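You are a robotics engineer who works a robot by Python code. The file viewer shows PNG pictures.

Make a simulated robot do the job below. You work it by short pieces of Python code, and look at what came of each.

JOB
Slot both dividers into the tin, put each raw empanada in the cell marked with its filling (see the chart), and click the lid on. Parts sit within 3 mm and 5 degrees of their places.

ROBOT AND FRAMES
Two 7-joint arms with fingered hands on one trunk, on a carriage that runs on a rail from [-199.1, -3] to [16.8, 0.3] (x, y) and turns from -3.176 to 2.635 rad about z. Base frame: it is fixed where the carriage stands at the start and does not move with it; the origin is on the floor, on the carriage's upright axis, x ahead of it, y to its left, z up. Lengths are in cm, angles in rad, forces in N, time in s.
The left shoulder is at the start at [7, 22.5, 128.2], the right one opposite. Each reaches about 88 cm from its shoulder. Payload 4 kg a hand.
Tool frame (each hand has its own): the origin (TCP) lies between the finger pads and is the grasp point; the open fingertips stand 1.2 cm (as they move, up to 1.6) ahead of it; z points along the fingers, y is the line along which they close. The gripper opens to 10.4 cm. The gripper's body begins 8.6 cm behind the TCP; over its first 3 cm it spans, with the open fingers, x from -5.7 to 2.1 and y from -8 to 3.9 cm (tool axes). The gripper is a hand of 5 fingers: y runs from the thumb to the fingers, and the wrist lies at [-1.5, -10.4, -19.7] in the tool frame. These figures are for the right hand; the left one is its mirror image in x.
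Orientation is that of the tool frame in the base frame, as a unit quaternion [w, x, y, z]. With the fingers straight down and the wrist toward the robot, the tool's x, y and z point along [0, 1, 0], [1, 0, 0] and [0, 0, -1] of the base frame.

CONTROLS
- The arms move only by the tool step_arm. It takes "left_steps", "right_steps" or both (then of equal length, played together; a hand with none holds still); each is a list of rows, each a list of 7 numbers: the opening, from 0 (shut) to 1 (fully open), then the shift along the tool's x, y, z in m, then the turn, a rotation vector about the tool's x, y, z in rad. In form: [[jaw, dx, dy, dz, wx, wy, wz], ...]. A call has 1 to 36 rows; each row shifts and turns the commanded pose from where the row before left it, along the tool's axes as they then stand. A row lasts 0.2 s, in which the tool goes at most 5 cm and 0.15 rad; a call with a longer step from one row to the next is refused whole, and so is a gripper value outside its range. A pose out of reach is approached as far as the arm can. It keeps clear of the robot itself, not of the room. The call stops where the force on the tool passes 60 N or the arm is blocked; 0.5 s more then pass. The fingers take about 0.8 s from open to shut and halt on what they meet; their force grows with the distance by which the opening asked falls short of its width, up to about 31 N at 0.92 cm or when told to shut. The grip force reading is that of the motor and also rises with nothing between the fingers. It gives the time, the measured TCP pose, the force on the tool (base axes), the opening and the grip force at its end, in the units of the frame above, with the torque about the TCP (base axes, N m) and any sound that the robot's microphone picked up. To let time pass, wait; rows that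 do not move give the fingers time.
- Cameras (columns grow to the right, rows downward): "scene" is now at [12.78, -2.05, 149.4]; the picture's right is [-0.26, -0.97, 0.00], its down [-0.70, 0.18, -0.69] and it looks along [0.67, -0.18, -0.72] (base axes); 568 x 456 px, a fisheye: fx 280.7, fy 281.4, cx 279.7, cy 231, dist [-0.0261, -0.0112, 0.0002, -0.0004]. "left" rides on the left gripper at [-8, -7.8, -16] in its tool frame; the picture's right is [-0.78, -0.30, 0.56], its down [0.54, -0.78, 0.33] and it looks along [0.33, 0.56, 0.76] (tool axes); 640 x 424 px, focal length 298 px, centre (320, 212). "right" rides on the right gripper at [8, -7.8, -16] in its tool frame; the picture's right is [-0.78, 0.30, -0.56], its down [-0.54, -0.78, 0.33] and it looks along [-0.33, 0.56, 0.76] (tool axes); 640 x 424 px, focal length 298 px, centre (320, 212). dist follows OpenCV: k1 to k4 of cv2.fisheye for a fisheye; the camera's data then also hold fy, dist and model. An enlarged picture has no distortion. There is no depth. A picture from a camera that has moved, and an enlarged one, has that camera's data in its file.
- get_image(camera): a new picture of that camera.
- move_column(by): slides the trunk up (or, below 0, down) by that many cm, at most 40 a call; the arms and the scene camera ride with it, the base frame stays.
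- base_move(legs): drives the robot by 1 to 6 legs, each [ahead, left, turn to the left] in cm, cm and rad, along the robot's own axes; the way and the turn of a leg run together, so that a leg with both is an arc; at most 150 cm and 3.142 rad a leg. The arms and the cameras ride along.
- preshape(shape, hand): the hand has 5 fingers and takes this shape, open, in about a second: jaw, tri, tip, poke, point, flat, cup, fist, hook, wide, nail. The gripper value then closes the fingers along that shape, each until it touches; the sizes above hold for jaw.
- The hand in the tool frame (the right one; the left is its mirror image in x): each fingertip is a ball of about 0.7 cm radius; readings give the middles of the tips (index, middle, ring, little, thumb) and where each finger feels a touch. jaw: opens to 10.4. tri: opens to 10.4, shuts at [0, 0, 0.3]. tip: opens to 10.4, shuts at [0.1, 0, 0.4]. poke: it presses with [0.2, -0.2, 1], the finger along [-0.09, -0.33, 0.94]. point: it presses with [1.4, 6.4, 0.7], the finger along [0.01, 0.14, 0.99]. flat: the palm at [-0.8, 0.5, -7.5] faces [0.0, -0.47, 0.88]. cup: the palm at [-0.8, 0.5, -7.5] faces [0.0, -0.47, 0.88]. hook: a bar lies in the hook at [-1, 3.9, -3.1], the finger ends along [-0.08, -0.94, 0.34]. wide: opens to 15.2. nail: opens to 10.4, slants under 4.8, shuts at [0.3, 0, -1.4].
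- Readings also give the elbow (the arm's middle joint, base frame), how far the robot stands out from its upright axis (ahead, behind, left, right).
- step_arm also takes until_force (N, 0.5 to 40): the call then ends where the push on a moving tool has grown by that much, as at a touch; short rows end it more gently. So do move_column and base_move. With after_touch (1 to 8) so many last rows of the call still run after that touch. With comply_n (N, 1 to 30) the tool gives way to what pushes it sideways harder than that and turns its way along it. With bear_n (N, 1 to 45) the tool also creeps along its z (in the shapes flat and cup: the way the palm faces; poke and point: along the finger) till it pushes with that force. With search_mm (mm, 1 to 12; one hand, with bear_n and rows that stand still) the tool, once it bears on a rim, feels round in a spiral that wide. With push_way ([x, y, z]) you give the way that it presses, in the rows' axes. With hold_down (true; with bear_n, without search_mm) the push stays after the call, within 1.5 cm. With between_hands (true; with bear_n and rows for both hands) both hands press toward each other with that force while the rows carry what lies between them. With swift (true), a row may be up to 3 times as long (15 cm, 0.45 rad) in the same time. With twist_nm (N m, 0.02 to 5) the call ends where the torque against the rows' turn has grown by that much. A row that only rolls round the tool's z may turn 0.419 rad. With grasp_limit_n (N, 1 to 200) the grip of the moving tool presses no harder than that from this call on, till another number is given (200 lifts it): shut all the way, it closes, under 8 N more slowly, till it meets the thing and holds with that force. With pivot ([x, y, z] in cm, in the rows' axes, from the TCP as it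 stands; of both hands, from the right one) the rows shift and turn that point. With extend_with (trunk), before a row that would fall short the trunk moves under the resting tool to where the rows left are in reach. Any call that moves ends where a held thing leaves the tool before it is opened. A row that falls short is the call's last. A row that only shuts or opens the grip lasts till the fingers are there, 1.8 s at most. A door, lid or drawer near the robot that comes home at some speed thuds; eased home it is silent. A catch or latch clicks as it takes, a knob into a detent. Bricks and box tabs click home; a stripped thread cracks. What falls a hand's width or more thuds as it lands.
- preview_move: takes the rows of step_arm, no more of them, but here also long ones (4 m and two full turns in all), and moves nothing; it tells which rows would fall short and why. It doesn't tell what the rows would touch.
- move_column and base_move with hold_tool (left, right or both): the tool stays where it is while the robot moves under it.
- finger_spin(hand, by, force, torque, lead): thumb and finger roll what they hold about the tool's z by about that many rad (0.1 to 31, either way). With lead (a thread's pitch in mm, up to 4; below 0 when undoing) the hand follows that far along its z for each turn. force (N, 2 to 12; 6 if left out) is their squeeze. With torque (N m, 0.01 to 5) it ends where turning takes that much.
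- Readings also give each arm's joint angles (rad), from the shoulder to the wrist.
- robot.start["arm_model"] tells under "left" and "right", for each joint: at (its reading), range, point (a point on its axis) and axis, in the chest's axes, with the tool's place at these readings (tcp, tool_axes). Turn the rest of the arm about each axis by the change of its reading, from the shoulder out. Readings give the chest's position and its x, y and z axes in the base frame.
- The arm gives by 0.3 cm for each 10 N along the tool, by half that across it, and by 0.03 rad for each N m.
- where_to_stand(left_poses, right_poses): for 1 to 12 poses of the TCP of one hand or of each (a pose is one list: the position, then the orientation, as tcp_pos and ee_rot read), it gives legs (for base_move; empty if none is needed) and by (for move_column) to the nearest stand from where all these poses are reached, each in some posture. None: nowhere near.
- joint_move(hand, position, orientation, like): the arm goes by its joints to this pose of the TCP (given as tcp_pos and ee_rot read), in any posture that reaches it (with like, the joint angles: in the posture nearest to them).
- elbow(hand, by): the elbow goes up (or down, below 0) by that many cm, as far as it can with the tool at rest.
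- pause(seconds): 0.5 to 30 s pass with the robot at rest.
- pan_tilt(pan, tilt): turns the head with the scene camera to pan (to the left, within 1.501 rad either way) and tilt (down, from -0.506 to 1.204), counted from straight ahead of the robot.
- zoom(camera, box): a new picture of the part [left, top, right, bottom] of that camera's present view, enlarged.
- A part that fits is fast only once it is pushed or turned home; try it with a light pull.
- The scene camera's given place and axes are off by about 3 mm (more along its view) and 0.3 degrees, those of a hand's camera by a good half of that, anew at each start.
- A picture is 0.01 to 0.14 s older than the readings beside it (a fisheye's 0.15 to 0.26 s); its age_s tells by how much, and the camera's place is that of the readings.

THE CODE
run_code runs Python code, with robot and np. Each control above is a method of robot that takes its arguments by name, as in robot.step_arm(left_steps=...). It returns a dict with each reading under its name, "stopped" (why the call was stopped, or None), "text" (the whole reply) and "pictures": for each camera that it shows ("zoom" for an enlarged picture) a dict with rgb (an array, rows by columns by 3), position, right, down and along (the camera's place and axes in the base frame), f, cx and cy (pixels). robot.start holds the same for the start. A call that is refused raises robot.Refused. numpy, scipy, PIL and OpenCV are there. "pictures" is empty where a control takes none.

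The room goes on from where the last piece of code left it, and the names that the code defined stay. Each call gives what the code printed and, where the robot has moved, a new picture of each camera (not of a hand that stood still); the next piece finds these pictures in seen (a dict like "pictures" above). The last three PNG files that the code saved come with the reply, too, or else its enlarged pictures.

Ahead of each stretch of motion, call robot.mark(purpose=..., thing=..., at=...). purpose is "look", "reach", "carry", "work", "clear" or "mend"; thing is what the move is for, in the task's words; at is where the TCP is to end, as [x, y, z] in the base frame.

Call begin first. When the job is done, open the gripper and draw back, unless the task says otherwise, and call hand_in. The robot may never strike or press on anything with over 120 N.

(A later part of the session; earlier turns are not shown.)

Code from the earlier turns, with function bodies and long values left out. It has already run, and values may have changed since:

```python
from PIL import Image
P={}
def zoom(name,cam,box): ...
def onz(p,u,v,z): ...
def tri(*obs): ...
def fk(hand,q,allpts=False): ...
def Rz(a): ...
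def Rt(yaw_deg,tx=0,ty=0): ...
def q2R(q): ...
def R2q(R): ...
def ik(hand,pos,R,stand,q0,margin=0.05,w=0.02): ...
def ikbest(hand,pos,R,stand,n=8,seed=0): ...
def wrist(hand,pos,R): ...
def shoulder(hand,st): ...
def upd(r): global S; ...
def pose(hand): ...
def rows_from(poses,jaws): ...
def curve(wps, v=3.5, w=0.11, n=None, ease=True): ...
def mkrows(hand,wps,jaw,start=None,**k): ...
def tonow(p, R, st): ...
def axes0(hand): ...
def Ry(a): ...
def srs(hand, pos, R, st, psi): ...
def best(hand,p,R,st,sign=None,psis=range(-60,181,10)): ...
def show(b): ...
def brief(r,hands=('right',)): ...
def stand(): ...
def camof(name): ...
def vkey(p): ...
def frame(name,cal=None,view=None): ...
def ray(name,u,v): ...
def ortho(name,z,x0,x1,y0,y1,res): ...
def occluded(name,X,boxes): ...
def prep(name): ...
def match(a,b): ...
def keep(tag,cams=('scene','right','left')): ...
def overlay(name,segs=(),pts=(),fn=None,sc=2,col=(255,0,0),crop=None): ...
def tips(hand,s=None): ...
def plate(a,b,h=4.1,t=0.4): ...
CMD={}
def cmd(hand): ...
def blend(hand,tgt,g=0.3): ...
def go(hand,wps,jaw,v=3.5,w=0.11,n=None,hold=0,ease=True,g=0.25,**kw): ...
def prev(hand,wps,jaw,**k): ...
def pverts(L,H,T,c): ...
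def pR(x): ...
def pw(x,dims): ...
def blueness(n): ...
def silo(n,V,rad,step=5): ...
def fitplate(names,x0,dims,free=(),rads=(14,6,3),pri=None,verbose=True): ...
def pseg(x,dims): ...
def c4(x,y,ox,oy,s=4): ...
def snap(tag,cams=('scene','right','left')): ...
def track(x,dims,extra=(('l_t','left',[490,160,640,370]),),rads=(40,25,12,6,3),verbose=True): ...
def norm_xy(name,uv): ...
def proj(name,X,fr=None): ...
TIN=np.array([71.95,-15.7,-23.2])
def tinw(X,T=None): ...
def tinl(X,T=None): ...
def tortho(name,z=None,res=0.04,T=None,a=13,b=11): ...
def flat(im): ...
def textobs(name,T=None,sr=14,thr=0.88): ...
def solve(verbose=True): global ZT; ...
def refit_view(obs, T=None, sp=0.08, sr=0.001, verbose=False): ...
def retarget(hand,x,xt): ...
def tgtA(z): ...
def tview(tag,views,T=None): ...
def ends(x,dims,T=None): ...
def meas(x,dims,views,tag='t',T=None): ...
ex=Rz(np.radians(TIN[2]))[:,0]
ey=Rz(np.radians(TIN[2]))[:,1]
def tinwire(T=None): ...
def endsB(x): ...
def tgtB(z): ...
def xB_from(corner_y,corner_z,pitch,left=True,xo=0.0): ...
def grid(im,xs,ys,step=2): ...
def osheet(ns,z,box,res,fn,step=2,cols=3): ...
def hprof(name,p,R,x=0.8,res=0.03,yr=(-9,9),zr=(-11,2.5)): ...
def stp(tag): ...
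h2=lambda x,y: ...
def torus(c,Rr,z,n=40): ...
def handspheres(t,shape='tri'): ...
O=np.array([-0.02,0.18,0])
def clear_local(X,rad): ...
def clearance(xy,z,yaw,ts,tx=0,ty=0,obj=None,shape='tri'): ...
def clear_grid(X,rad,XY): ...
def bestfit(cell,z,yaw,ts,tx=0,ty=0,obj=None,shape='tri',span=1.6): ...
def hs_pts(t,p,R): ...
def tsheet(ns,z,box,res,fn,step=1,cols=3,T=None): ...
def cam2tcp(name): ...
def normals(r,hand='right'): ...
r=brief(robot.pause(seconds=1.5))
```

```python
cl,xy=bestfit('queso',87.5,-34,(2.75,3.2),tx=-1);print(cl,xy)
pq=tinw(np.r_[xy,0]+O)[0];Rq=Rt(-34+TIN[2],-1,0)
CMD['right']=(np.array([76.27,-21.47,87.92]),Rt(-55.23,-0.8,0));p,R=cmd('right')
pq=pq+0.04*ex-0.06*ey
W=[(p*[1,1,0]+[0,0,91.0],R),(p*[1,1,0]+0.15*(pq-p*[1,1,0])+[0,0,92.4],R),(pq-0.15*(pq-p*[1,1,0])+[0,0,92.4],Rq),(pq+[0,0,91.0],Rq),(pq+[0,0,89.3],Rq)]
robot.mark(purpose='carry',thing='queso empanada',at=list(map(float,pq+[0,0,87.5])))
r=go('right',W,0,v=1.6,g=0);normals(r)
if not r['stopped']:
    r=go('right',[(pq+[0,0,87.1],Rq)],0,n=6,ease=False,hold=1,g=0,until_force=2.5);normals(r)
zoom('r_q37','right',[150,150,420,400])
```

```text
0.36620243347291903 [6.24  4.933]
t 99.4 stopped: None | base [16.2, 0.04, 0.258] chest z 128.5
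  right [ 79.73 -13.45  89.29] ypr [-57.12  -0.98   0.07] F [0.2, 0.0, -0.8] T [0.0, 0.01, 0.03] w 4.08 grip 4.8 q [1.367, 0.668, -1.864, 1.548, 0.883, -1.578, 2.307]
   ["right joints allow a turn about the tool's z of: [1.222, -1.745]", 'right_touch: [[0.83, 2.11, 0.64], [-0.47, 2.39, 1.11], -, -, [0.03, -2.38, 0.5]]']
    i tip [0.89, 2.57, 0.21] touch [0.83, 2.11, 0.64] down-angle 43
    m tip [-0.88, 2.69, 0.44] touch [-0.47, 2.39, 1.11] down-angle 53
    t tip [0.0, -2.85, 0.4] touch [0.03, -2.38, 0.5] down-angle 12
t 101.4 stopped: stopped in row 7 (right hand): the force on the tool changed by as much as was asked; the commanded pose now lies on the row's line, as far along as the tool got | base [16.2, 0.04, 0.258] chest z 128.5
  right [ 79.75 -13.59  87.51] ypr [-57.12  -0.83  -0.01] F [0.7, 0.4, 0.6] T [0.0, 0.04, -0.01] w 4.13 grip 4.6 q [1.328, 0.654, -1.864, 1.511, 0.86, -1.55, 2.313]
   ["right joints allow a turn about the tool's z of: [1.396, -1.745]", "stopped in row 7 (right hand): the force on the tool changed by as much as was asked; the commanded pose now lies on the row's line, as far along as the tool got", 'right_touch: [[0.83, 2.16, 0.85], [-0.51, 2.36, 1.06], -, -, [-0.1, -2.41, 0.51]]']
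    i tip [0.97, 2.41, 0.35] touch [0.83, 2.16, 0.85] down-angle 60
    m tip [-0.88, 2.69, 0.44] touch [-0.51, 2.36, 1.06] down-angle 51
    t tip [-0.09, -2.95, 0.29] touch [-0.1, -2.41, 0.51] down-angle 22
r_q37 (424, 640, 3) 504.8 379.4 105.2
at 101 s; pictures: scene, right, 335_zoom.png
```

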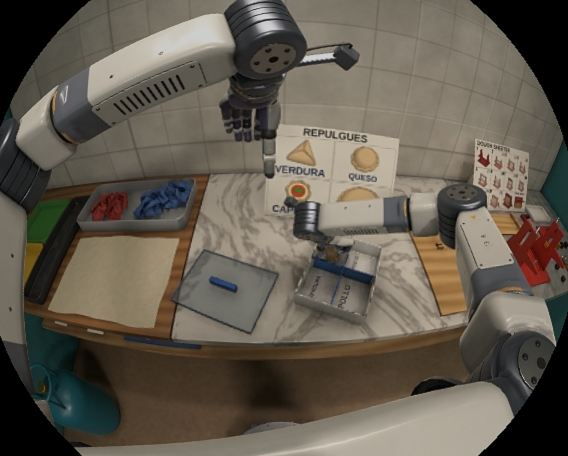

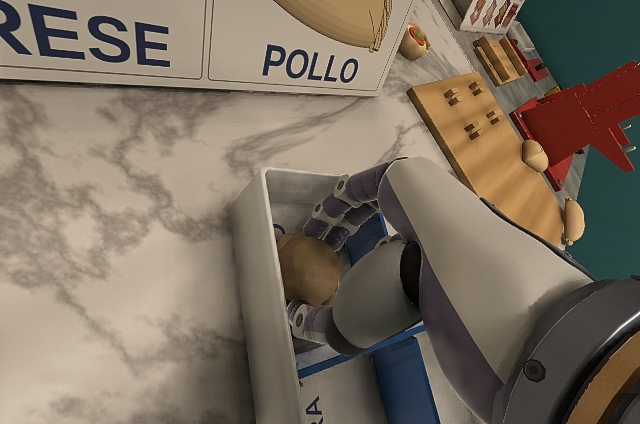

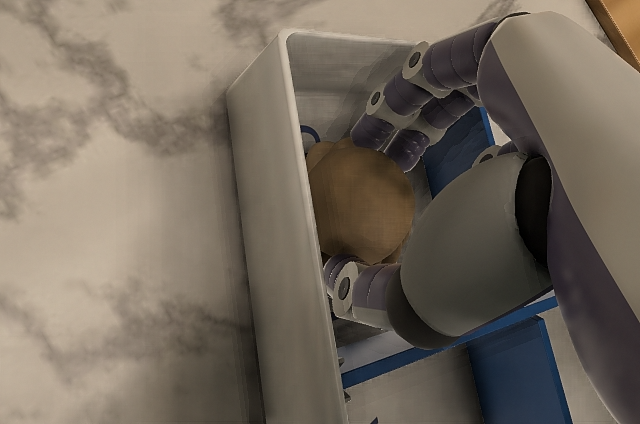

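```python
print('sheeter base corners',tri(('s_emp',*h2(525,218)),('s_q26',*h2(632,219)),('s_emp16',*h2(473,208))),onz('s_emp',*h2(946,598),86.6))
print('wall foot',onz('s_emp',*h2(603,221),86.6),onz('s_emp16',*h2(745,445),86.6),onz('s_emp16',*h2(530,222),86.6))
p,R=pose('right');CMD['right']=None
RV=Rt(-40);pV=np.array([72.9,-70.7,87.5])
W=[(p+[0,0,4.0],R),(p+[-0.5,-2.5,8],R),((76,-42,98),Rt(-48)),(pV+[0.2,2.5,9.5],RV),(pV+[0,0,6.5],RV)]
rows=[[0.48,0,0,0,0,0,0]]+mkrows('right',W,0.48,v=3.0,w=0.12)
for i in range(6,len(rows)): rows[i][0]=min(0.75,0.48+0.04*(i-5))
print(len(rows),robot.preview_move(right_steps=rows+[[.75,0,0,0.068,0,0,0]])['text'].split('\n')[0]);print(np.round(rows[:6],3))
print(show(best('right',pV,RV,stand(),-1)))
```

```text
sheeter base corners (array([ 81.942, -80.254,  86.317]), array([0.013, 0.029, 0.017])) [ 62.044 -80.327  86.6  ]
wall foot [ 80.833 -82.382  86.6  ] [ 67.098 -82.868  86.6  ] [ 80.745 -82.332  86.6  ]
25 every row is in reach
[[ 0.48   0.     0.     0.     0.     0.     0.   ]
 [ 0.48  -0.     0.    -0.01   0.     0.     0.   ]
 [ 0.48  -0.     0.    -0.022  0.     0.     0.   ]
 [ 0.48  -0.005  0.005 -0.028  0.     0.     0.   ]
 [ 0.48  -0.014  0.015 -0.02   0.     0.    -0.002]
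 [ 0.48  -0.019  0.021 -0.007  0.002  0.    -0.023]]
m0.86 psi50 [ 0.85  1.48 -1.62  0.89  1.67 -0.34  0.55] e[ 41. -51. 125.]
at 101 s; pictures: scene
```

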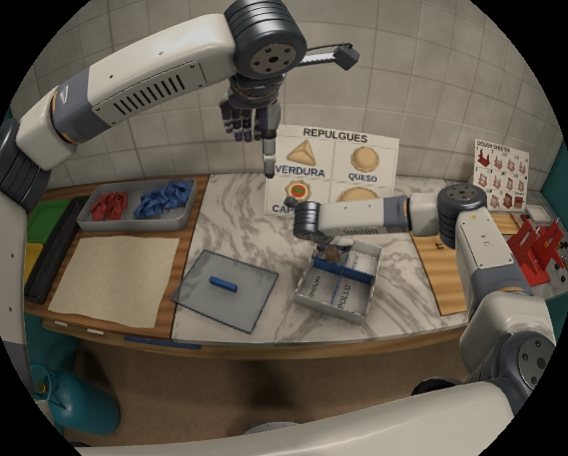

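```python
W=[(p+[0,0,4.8],R),(p+[-0.5,-2.5,8],R),((76,-42,98),Rt(-48)),(pV+[0.2,2.5,9.5],RV),(pV+[0,0,6.5],RV)]
rows=[[0.48,0,0,0,0,0,0]]+mkrows('right',W,0.48,v=3.0,w=0.12)
for i in range(6,len(rows)): rows[i][0]=min(0.75,0.48+0.04*(i-5))
robot.mark(purpose='clear',thing='queso empanada',at=list(map(float,p+[0,0,6])))
r=brief(robot.step_arm(right_steps=rows[:4]))
robot.mark(purpose='reach',thing='verdura empanada',at=list(map(float,pV)))
r=brief(robot.step_arm(right_steps=rows[4:]+[[.75,0,0,0,0,0,0]]));CMD['right']=blend('right',W[-1],0.5)
print(r['right_fingertips'])
snap('38',('scene','right'))
zoom('r_v38','right',[190,210,370,380]);zoom('s_v38','scene',[450,235,530,320])
tview('38',(('s_a','scene',[288,226,388,326]),))
overlay('s_a38',fn='s38.png');overlay('r_v38',fn='r38.png');overlay('s_v38',fn='sv38.png')
```

```text
t 103.4 stopped: None | base [16.2, 0.04, 0.258] chest z 128.52
  right [ 79.65 -14.07  93.73] ypr [-57.12  -0.83  -0.01] F [0.0, -0.1, -0.3] T [0.02, 0.02, -0.01] w 4.99 grip 0.1 q [1.431, 0.719, -1.834, 1.625, 0.918, -1.644, 2.274]
   ["right joints allow a turn about the tool's z of: [1.222, -1.745]"]
t 108.0 stopped: None | base [16.2, 0.04, 0.258] chest z 128.46
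  right [ 73.01 -70.57  94.05] ypr [-40.2    0.15  -0.06] F [0.2, -0.4, 0.1] T [0.0, -0.02, -0.01] w 7.57 grip 0.1 q [1.419, 1.611, -1.97, 1.04, 1.496, -0.52, 0.59]
   ["right joints allow a turn about the tool's z of: [1.396, 0.0]"]
[[0.86, 4.63, 0.44], [-0.84, 4.56, 0.37], [-2.52, -0.83, -5.51], [-3.65, -0.84, -6.13], [-0.01, -4.71, 0.29]]
r_v38 (424, 640, 3) 742.3 419.8 5.0
s_v38 (568, 568, 3) 806.6 -568.2 75.8
s_a38 {'s_a38': 13} [ 0.02  -0.006  0.033] [-0.002 -0.     0.015] 0.17
at 108 s; pictures: scene, right, s38.png, r38.png, sv38.png
```

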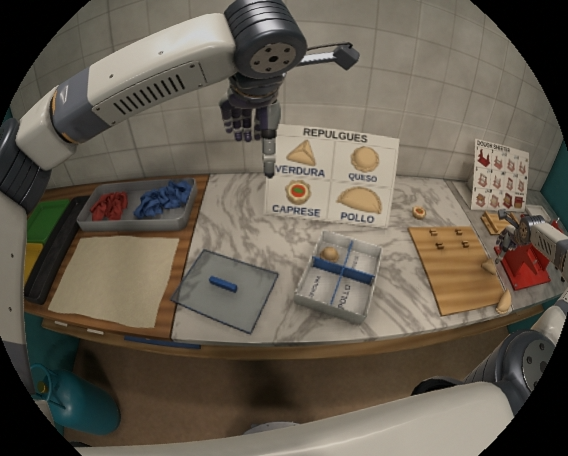

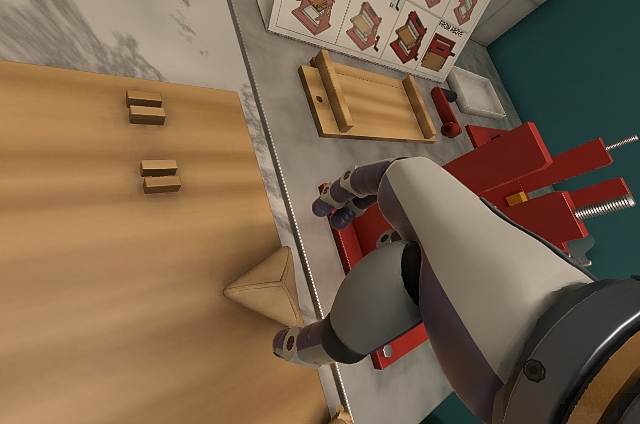

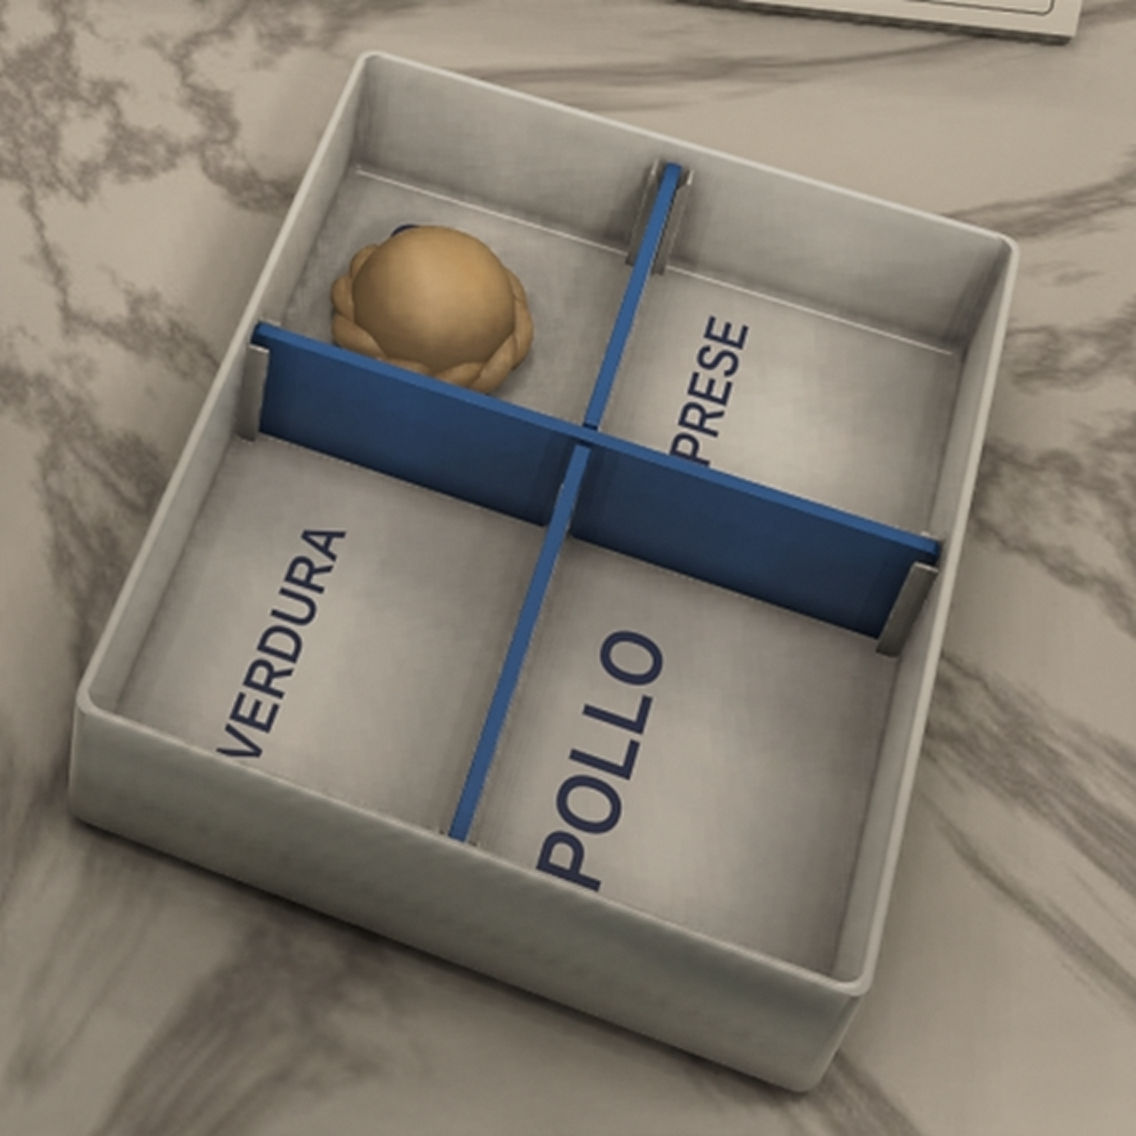

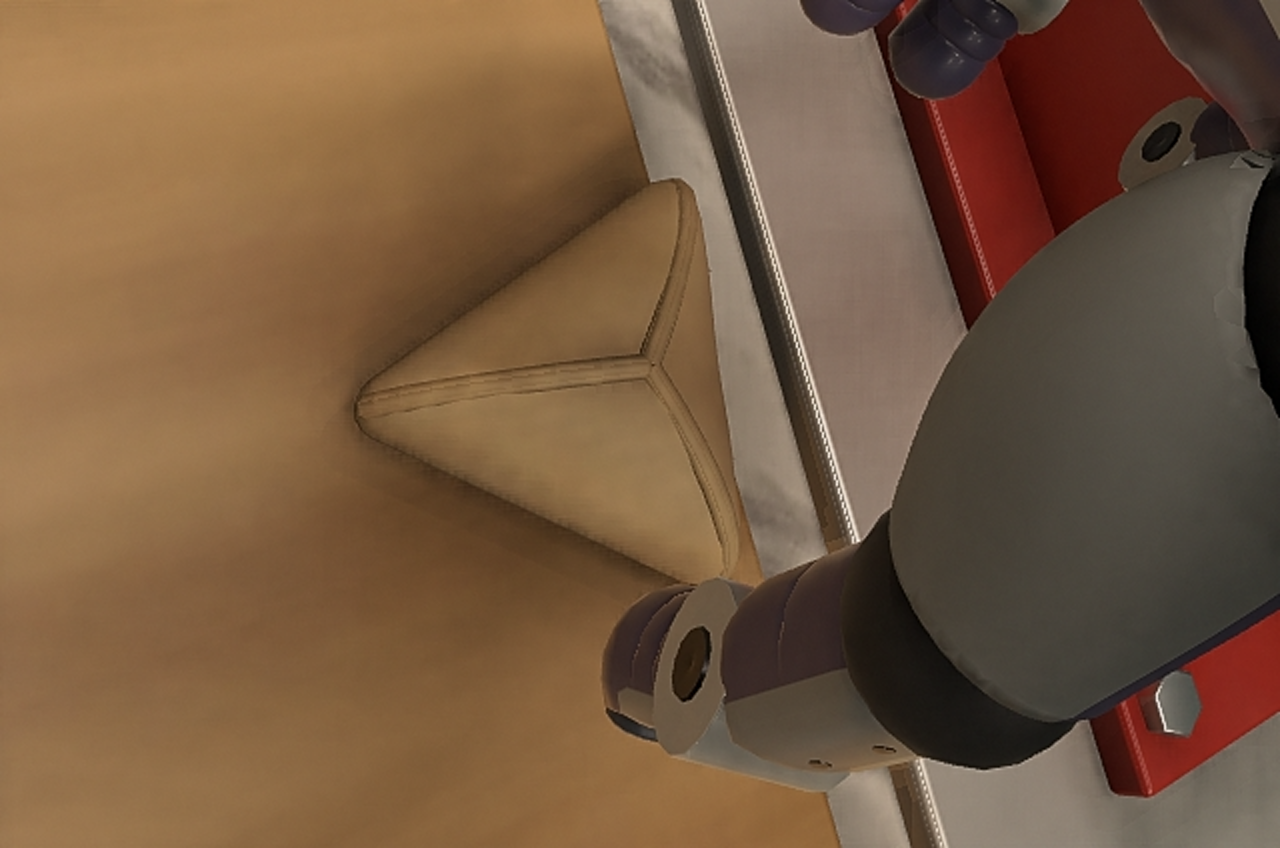

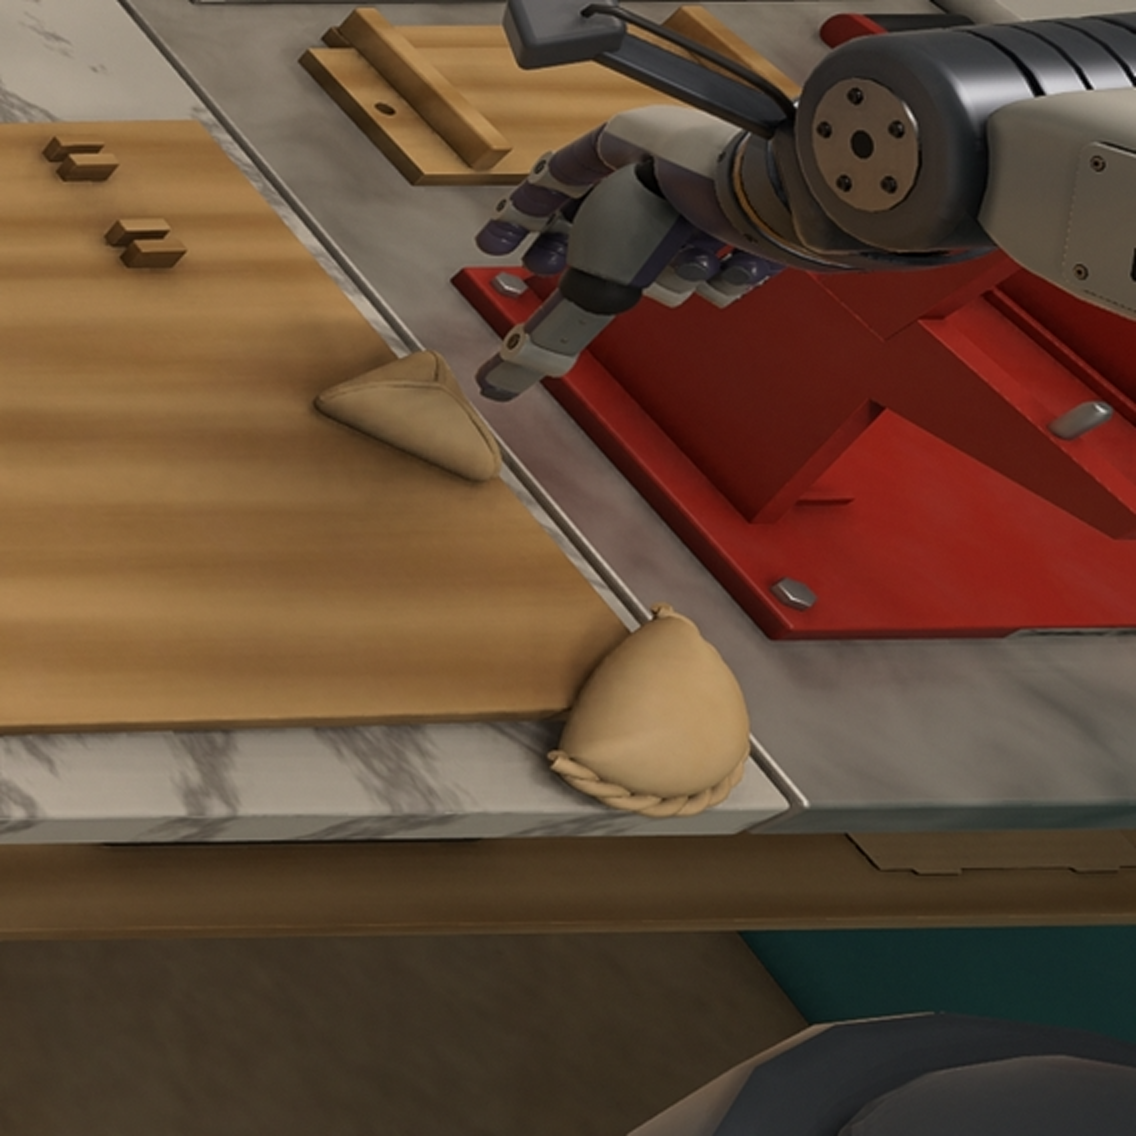

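```python
apex,e=tri(('r_v38',*h2(651,364)),('s_v38',*h2(441,385)),('s_emp',*h2(480,364)),('s_emp16',*h2(451,315)));print('apex',apex,e)
print('C1',tri(('r_v38',*h2(357,409)),('s_v38',*h2(317,404)),('s_emp',*h2(333,428)),('s_emp16',*h2(334,334))))
osheet(['r_v38','s_v38','s_emp'],86.6,(67,78,-76,-65),0.02,'v.png',step=1,cols=3)
def onplane(n,u,v,p0,nrm):
    o,d=ray(n,u,v);return o+d*((p0-o)@nrm)/(d@nrm)
zoom('r_v38b','right',[215,235,315,340]);overlay('r_v38b',fn='r38b.png',sc=3,crop=(110,0,530,424))
```

```text
apex [ 72.715 -70.851  89.089] [0.084 0.068 0.036 0.073]
C1 (array([ 73.295, -67.044,  86.748]), array([0.098, 0.05 , 0.075, 0.027]))
r_v38b (424, 640, 3) 1201.9 542.1 -92.9
at 108 s; pictures: v.png, r38b.png
```

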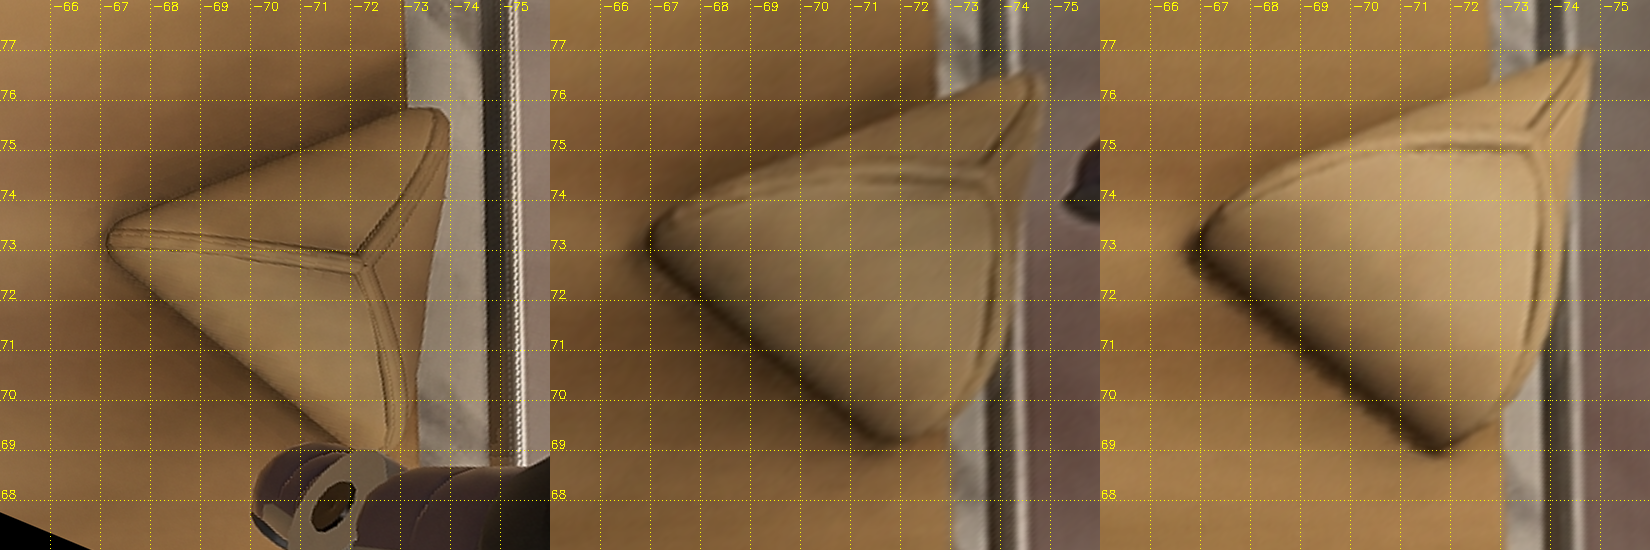

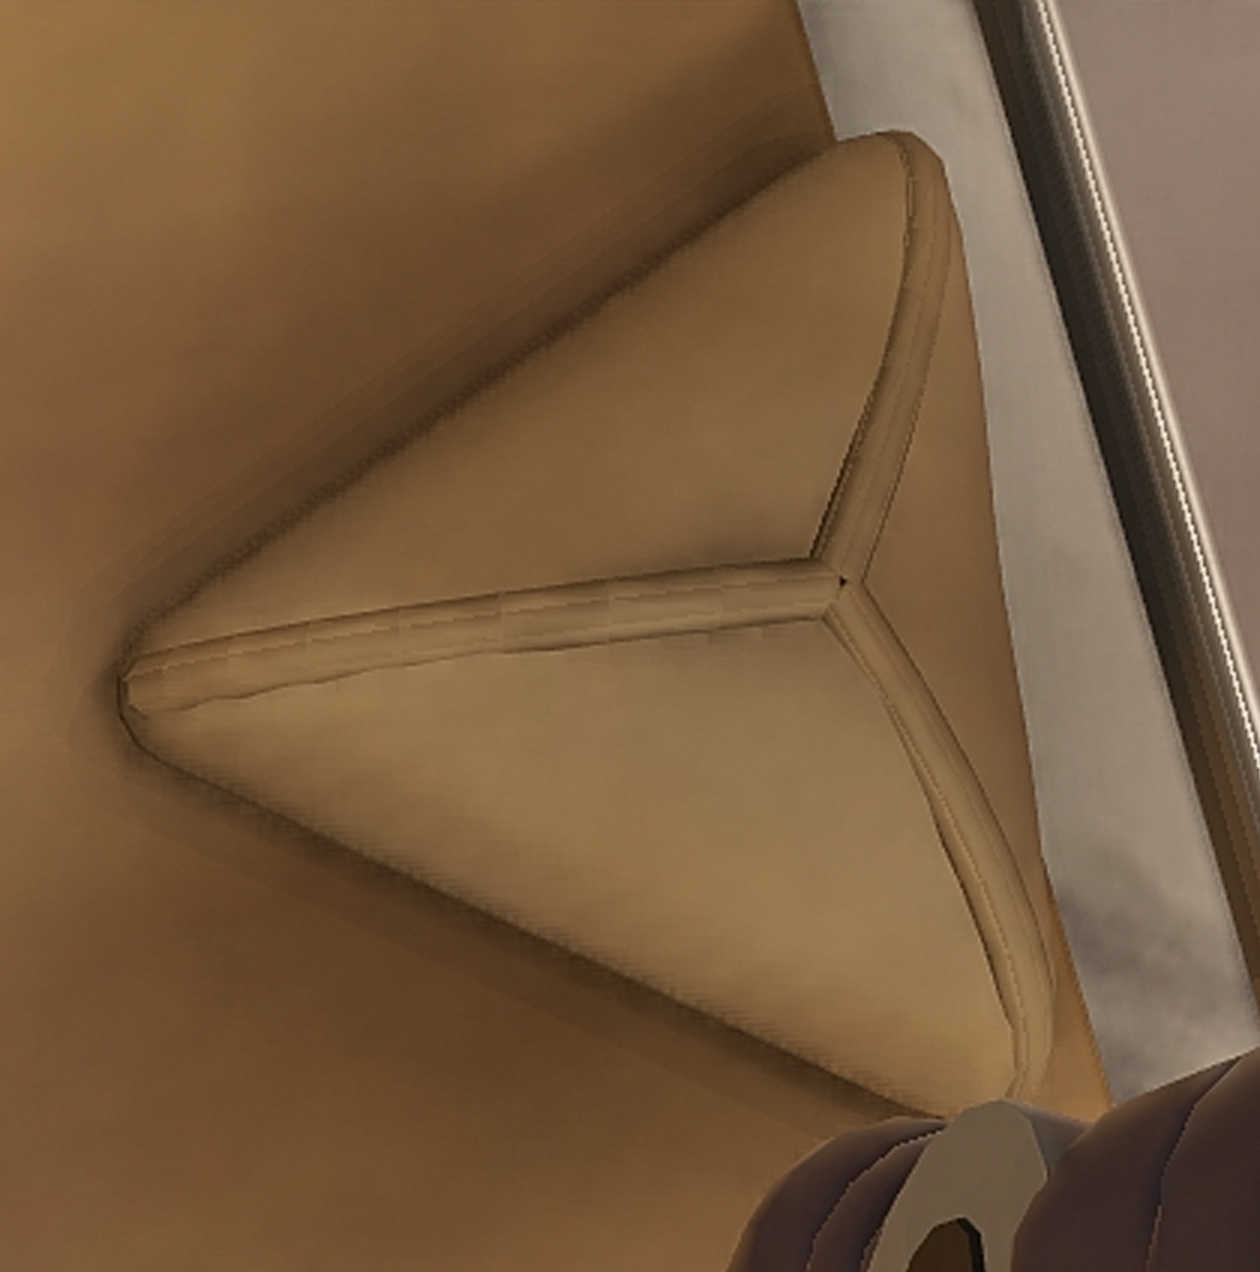

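```python
def prof(n,pts,az):
    d=np.array([np.cos(np.radians(az)),np.sin(np.radians(az)),0]);nr=np.cross(d,[0,0,1])
    return [((X:=onplane(n,*q,apex,nr))-apex)@d for q in pts],[onplane(n,*q,apex,nr)[2]-86.33 for q in pts]
a,b=prof('s_emp',[h2(*q) for q in [(336,424),(345,412),(360,399),(390,382),(420,372),(450,367),(480,364)]],81.3);print(np.round(a,2),np.round(b,2))
a,b=prof('r_v38b',[c4(*q,110,0,3) for q in [(1032,1085),(1036,1040),(1022,960),(985,860),(935,745),(885,655),(845,585)]],-158.7);print(np.round(a,2),np.round(b,2))
print('board edge',onz('r_v38',*h2(600,0),86.33),onz('r_v38',*h2(648,178),86.33),onz('r_v38',*h2(762,575),86.33))
```

```text
[3.89 3.77 3.47 2.73 1.89 0.97 0.01] [0.66 1.13 1.62 2.24 2.56 2.68 2.72]
[3.84 3.5  2.9  2.15 1.29 0.62 0.09] [1.23 1.65 2.11 2.45 2.74 2.84 2.9 ]
board edge [ 79.486 -73.234  86.33 ] [ 75.98  -73.285  86.33 ] [ 68.719 -73.524  86.33 ]
at 108 s; pictures: none, as the robot has not moved
```

```python
RV=Rt(-38.7,-0.8,0);pV=np.array([73.15,-71.2,87.48])
robot.mark(purpose='reach',thing='verdura empanada',at=list(map(float,pV)))
r=go('right',[(pV+[0,0,3],RV),(pV,RV)],(0.75,0.68),v=1.6,until_force=3,hold=1)
print(r['right_fingertips'])
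zoom('r_v39','right',[220,160,420,380])
overlay('r_v39',[],[list(t)+[.62] for t in tips('right')[[0,1,4]]],fn='r39.png')
print(cam2tcp('r_v39')[0])
```

```text
t 111.2 stopped: None | base [16.2, 0.04, 0.258] chest z 128.46
  right [ 73.   -71.25  87.47] ypr [-38.66  -1.23  -0.08] F [0.3, 0.1, -0.8] T [-0.03, 0.02, 0.02] w 6.9 grip 0.2 q [1.203, 1.463, -2.075, 0.873, 1.859, -0.265, 0.429]
   ["right joints allow a turn about the tool's z of: [0.0, 0.0]"]
[[0.93, 4.31, 0.43], [-0.9, 4.26, 0.4], [-2.52, -0.83, -5.51], [-3.65, -0.84, -6.13], [0.04, -4.41, 0.31]]
r_v39 (424, 640, 3) 573.6 320.0 100.2
[ 73.079 -71.197  87.488]
at 111 s; pictures: scene, right, r39.png
```

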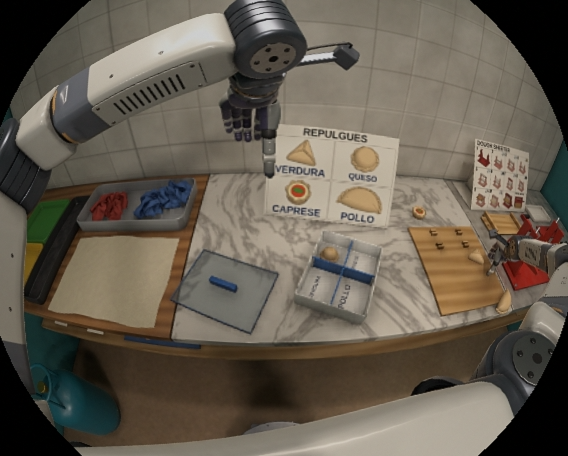

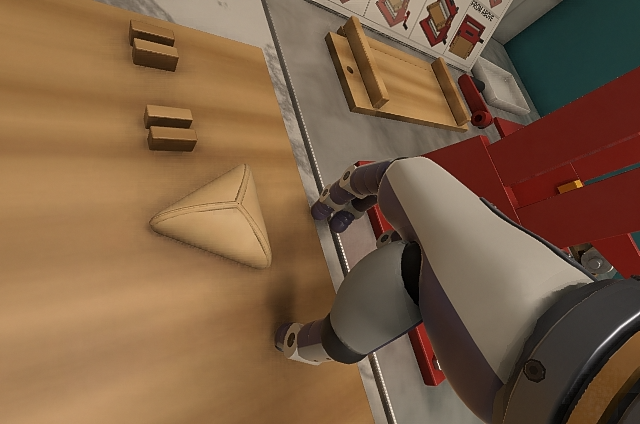

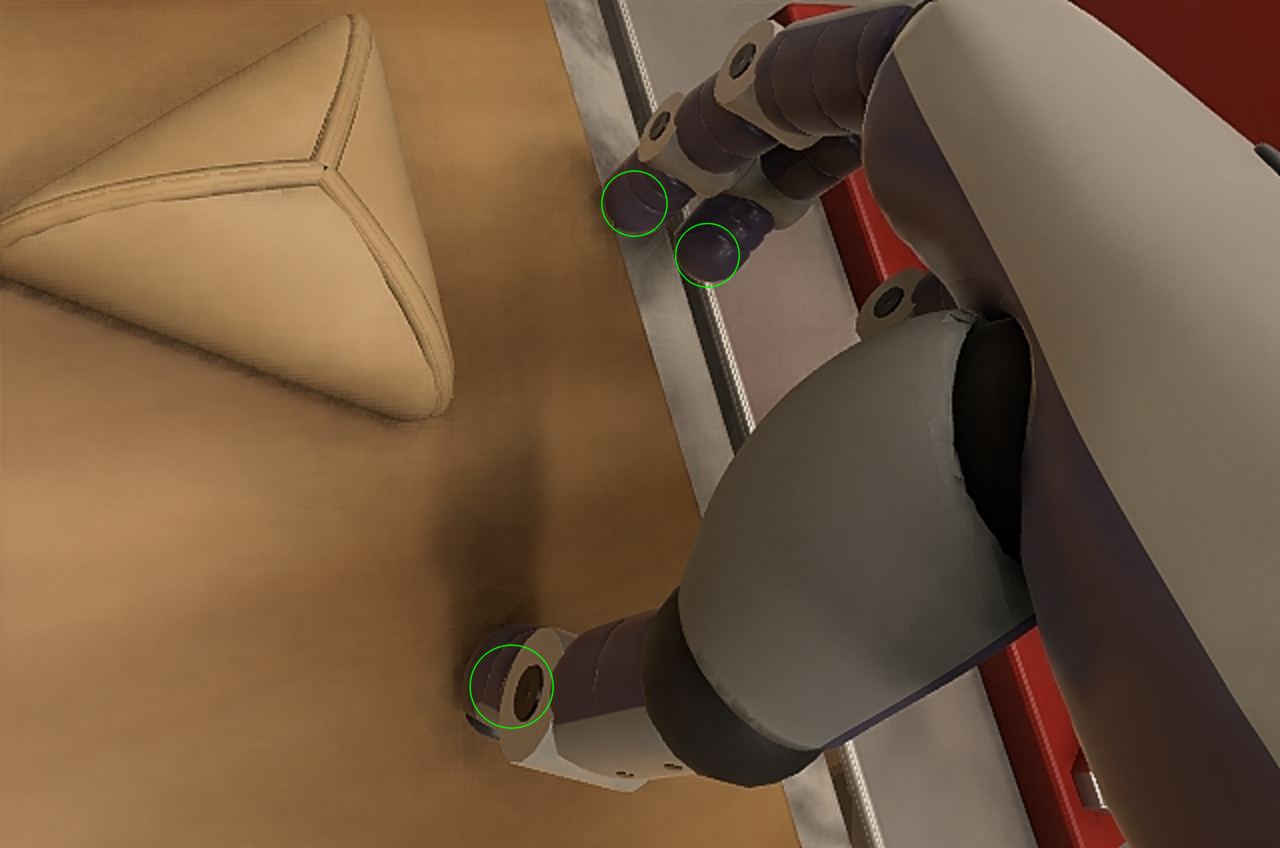

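```python
r=brief(robot.pause(seconds=0.5))
snap('40',('scene','right'))
zoom('r_v40','right',[135,145,295,285]);zoom('s_v40','scene',[445,225,525,320])
overlay('r_v40',fn='r40.png');overlay('s_v40',fn='s40.png')
osheet(['r_v40','s_v40'],86.7,(70,82,-73,-60),0.02,'v40.png',step=1,cols=2)
```

```text
t 111.7 stopped: None | base [16.2, 0.04, 0.258] chest z 128.46
  right [ 73.   -71.26  87.46] ypr [-38.66  -1.23  -0.08] F [0.3, -0.8, 0.0] T [-0.01, 0.0, 0.03] w 6.9 grip 0.0 q [1.203, 1.463, -2.075, 0.873, 1.857, -0.265, 0.433]
   ['left_mean force: [0.27, 0.05, -0.2]', 'right_mean force: [0.29, -0.48, -0.12]']
r_v40 (424, 640, 3) 901.4 638.0 202.9
s_v40 (568, 568, 3) 846.1 -573.1 90.5
at 112 s; pictures: scene, r40.png, s40.png, v40.png
```

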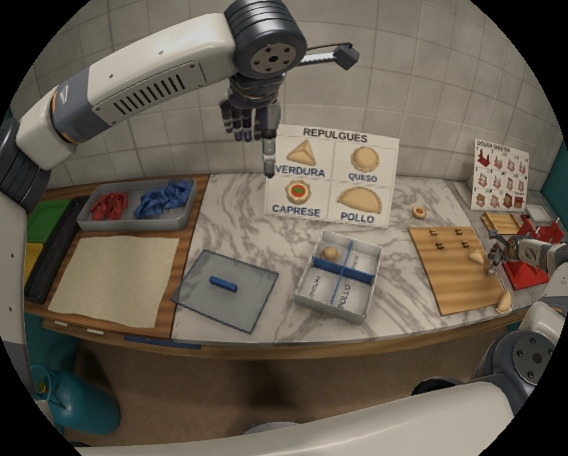

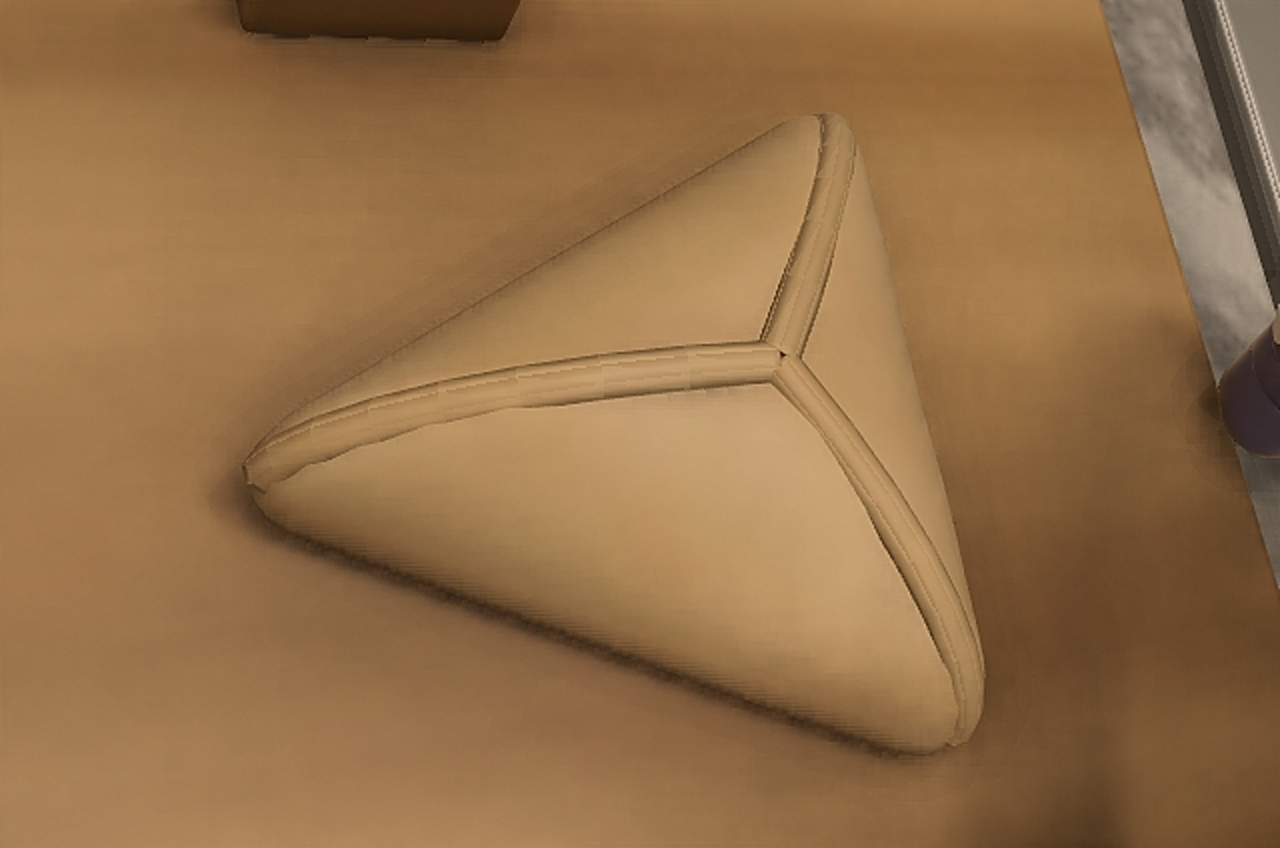

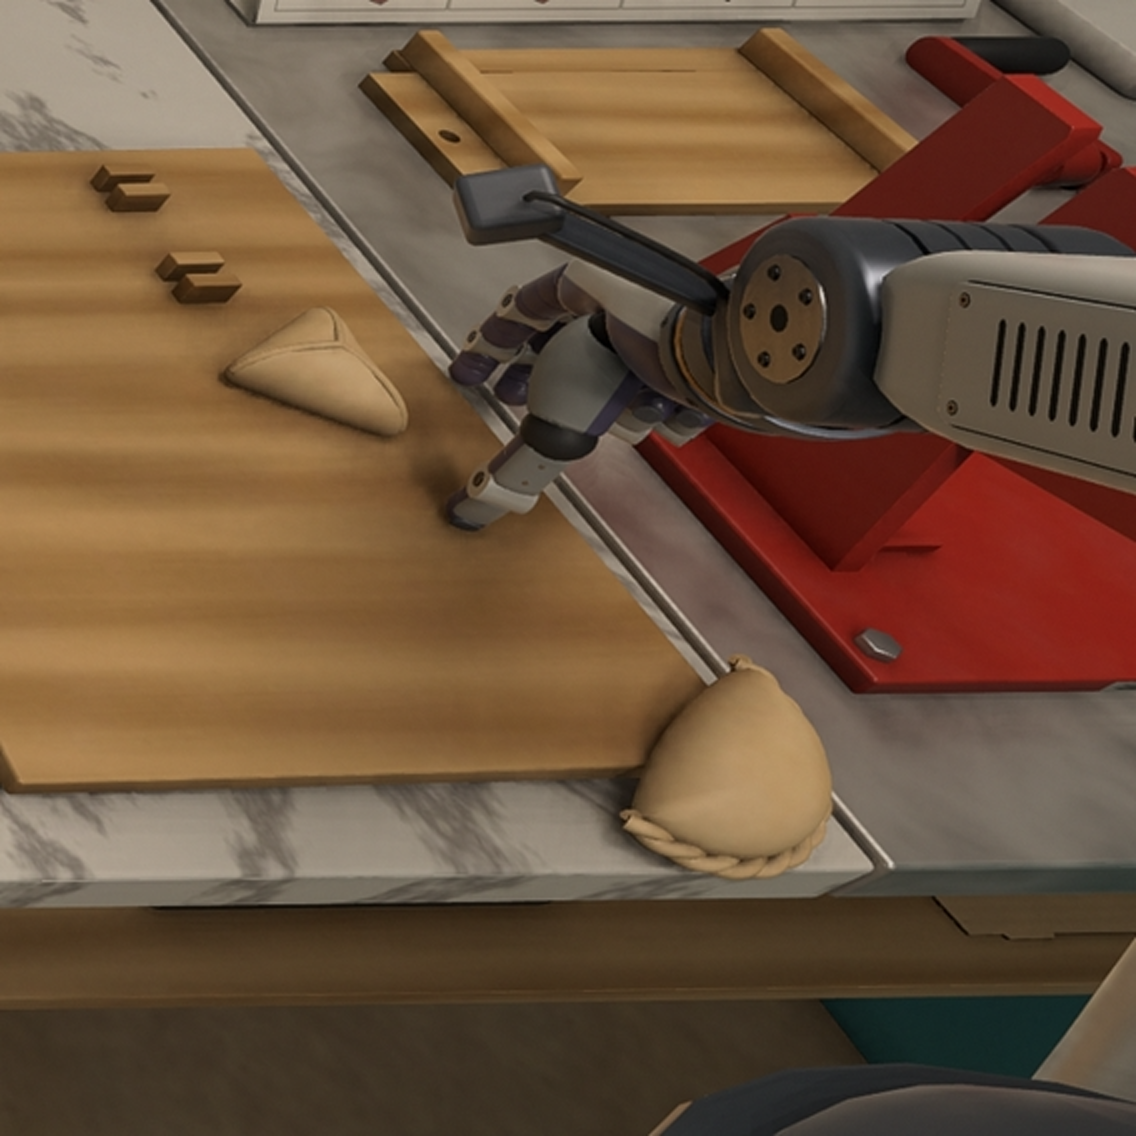

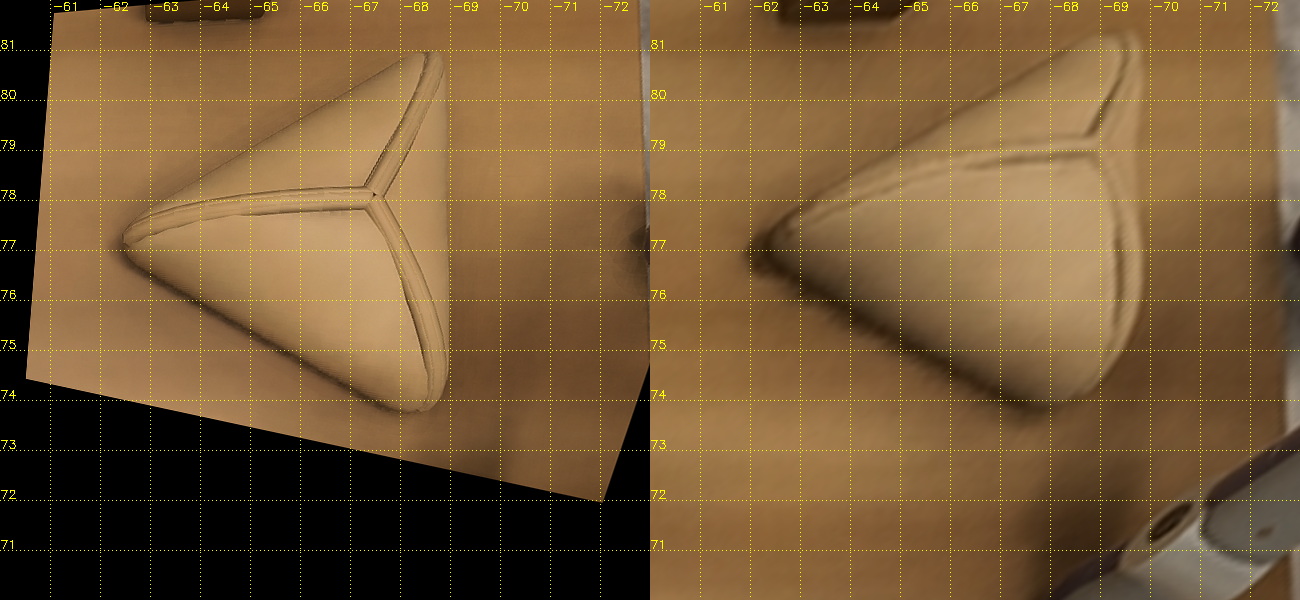

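```python
apex,e=tri(('r_v40',*h2(784,356)),('s_v40',*h2(342,344)));print(apex,e)
c1=onz('r_v40',*h2(247,478),86.85);c2=onz('r_v40',*h2(957,742),86.95);c3=onz('r_v40',*h2(833,116),87.2)
for c in(c1,c2,c3): print(c,np.degrees(np.arctan2(*(c-apex)[1::-1])),np.linalg.norm((c-apex)[:2]))
az=np.mean([np.degrees(np.arctan2(*(c1-apex)[1::-1]))-120,np.degrees(np.arctan2(*(c2-apex)[1::-1]))+120,np.degrees(np.arctan2(*(c3-apex)[1::-1]))]);print(az)
cen=(apex[:2]+(c1+c2+c3)[:2]/3)/2
RV=Rt(az,-0.6,0);pV=np.r_[cen+0.58*np.array([np.cos(np.radians(az)),np.sin(np.radians(az))]),87.45];print(pV)
p,R=cmd('right')
W=[(p+[0,0,1.8],R),((p+pV)/2+[0,0,3.4],Rt((az-38.7)/2,-.7,0)),(pV+[0,0,2.6],RV),(pV+[0,0,1.5],RV)]
prev('right',W+[(pV,RV)],0.68)
robot.mark(purpose='mend',thing='verdura empanada',at=list(map(float,pV)))
r=go('right',W,0.68,v=1.6,hold=1)
zoom('r_v41','right',[220,160,420,380]);zoom('s_v41','scene',[445,225,525,320])
overlay('r_v41',[],[list(t*[1,1,0]+[0,0,87.02])+[.62] for t in tips('right')[[0,1,4]]],fn='r41.png')
```

```text
[ 77.285 -66.457  88.916] [0.032 0.032]
[ 77.159 -62.435  86.85 ] 91.79721659367935 4.024192914972366
[ 73.777 -68.325  86.95 ] -151.9688504350303 3.974012293076515
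[ 80.669 -68.402  87.2  ] -29.887731858508182 3.9031253763738363
-30.019788566619713
[ 77.745 -66.712  87.45 ]
6 every row is in reach
t 113.9 stopped: None | base [16.2, 0.04, 0.258] chest z 128.46
  right [ 77.59 -66.76  88.9 ] ypr [-30.    -0.61  -0.09] F [-0.5, 0.3, 0.4] T [0.0, -0.02, -0.03] w 6.9 grip 0.1 q [1.243, 1.426, -1.979, 0.902, 1.803, -0.34, 0.325]
   ["right joints allow a turn about the tool's z of: [0.0, 0.0]"]
r_v41 (424, 640, 3) 573.6 320.0 100.2
s_v41 (568, 568, 3) 846.1 -573.1 90.5
at 114 s; pictures: scene, right, r41.png
```

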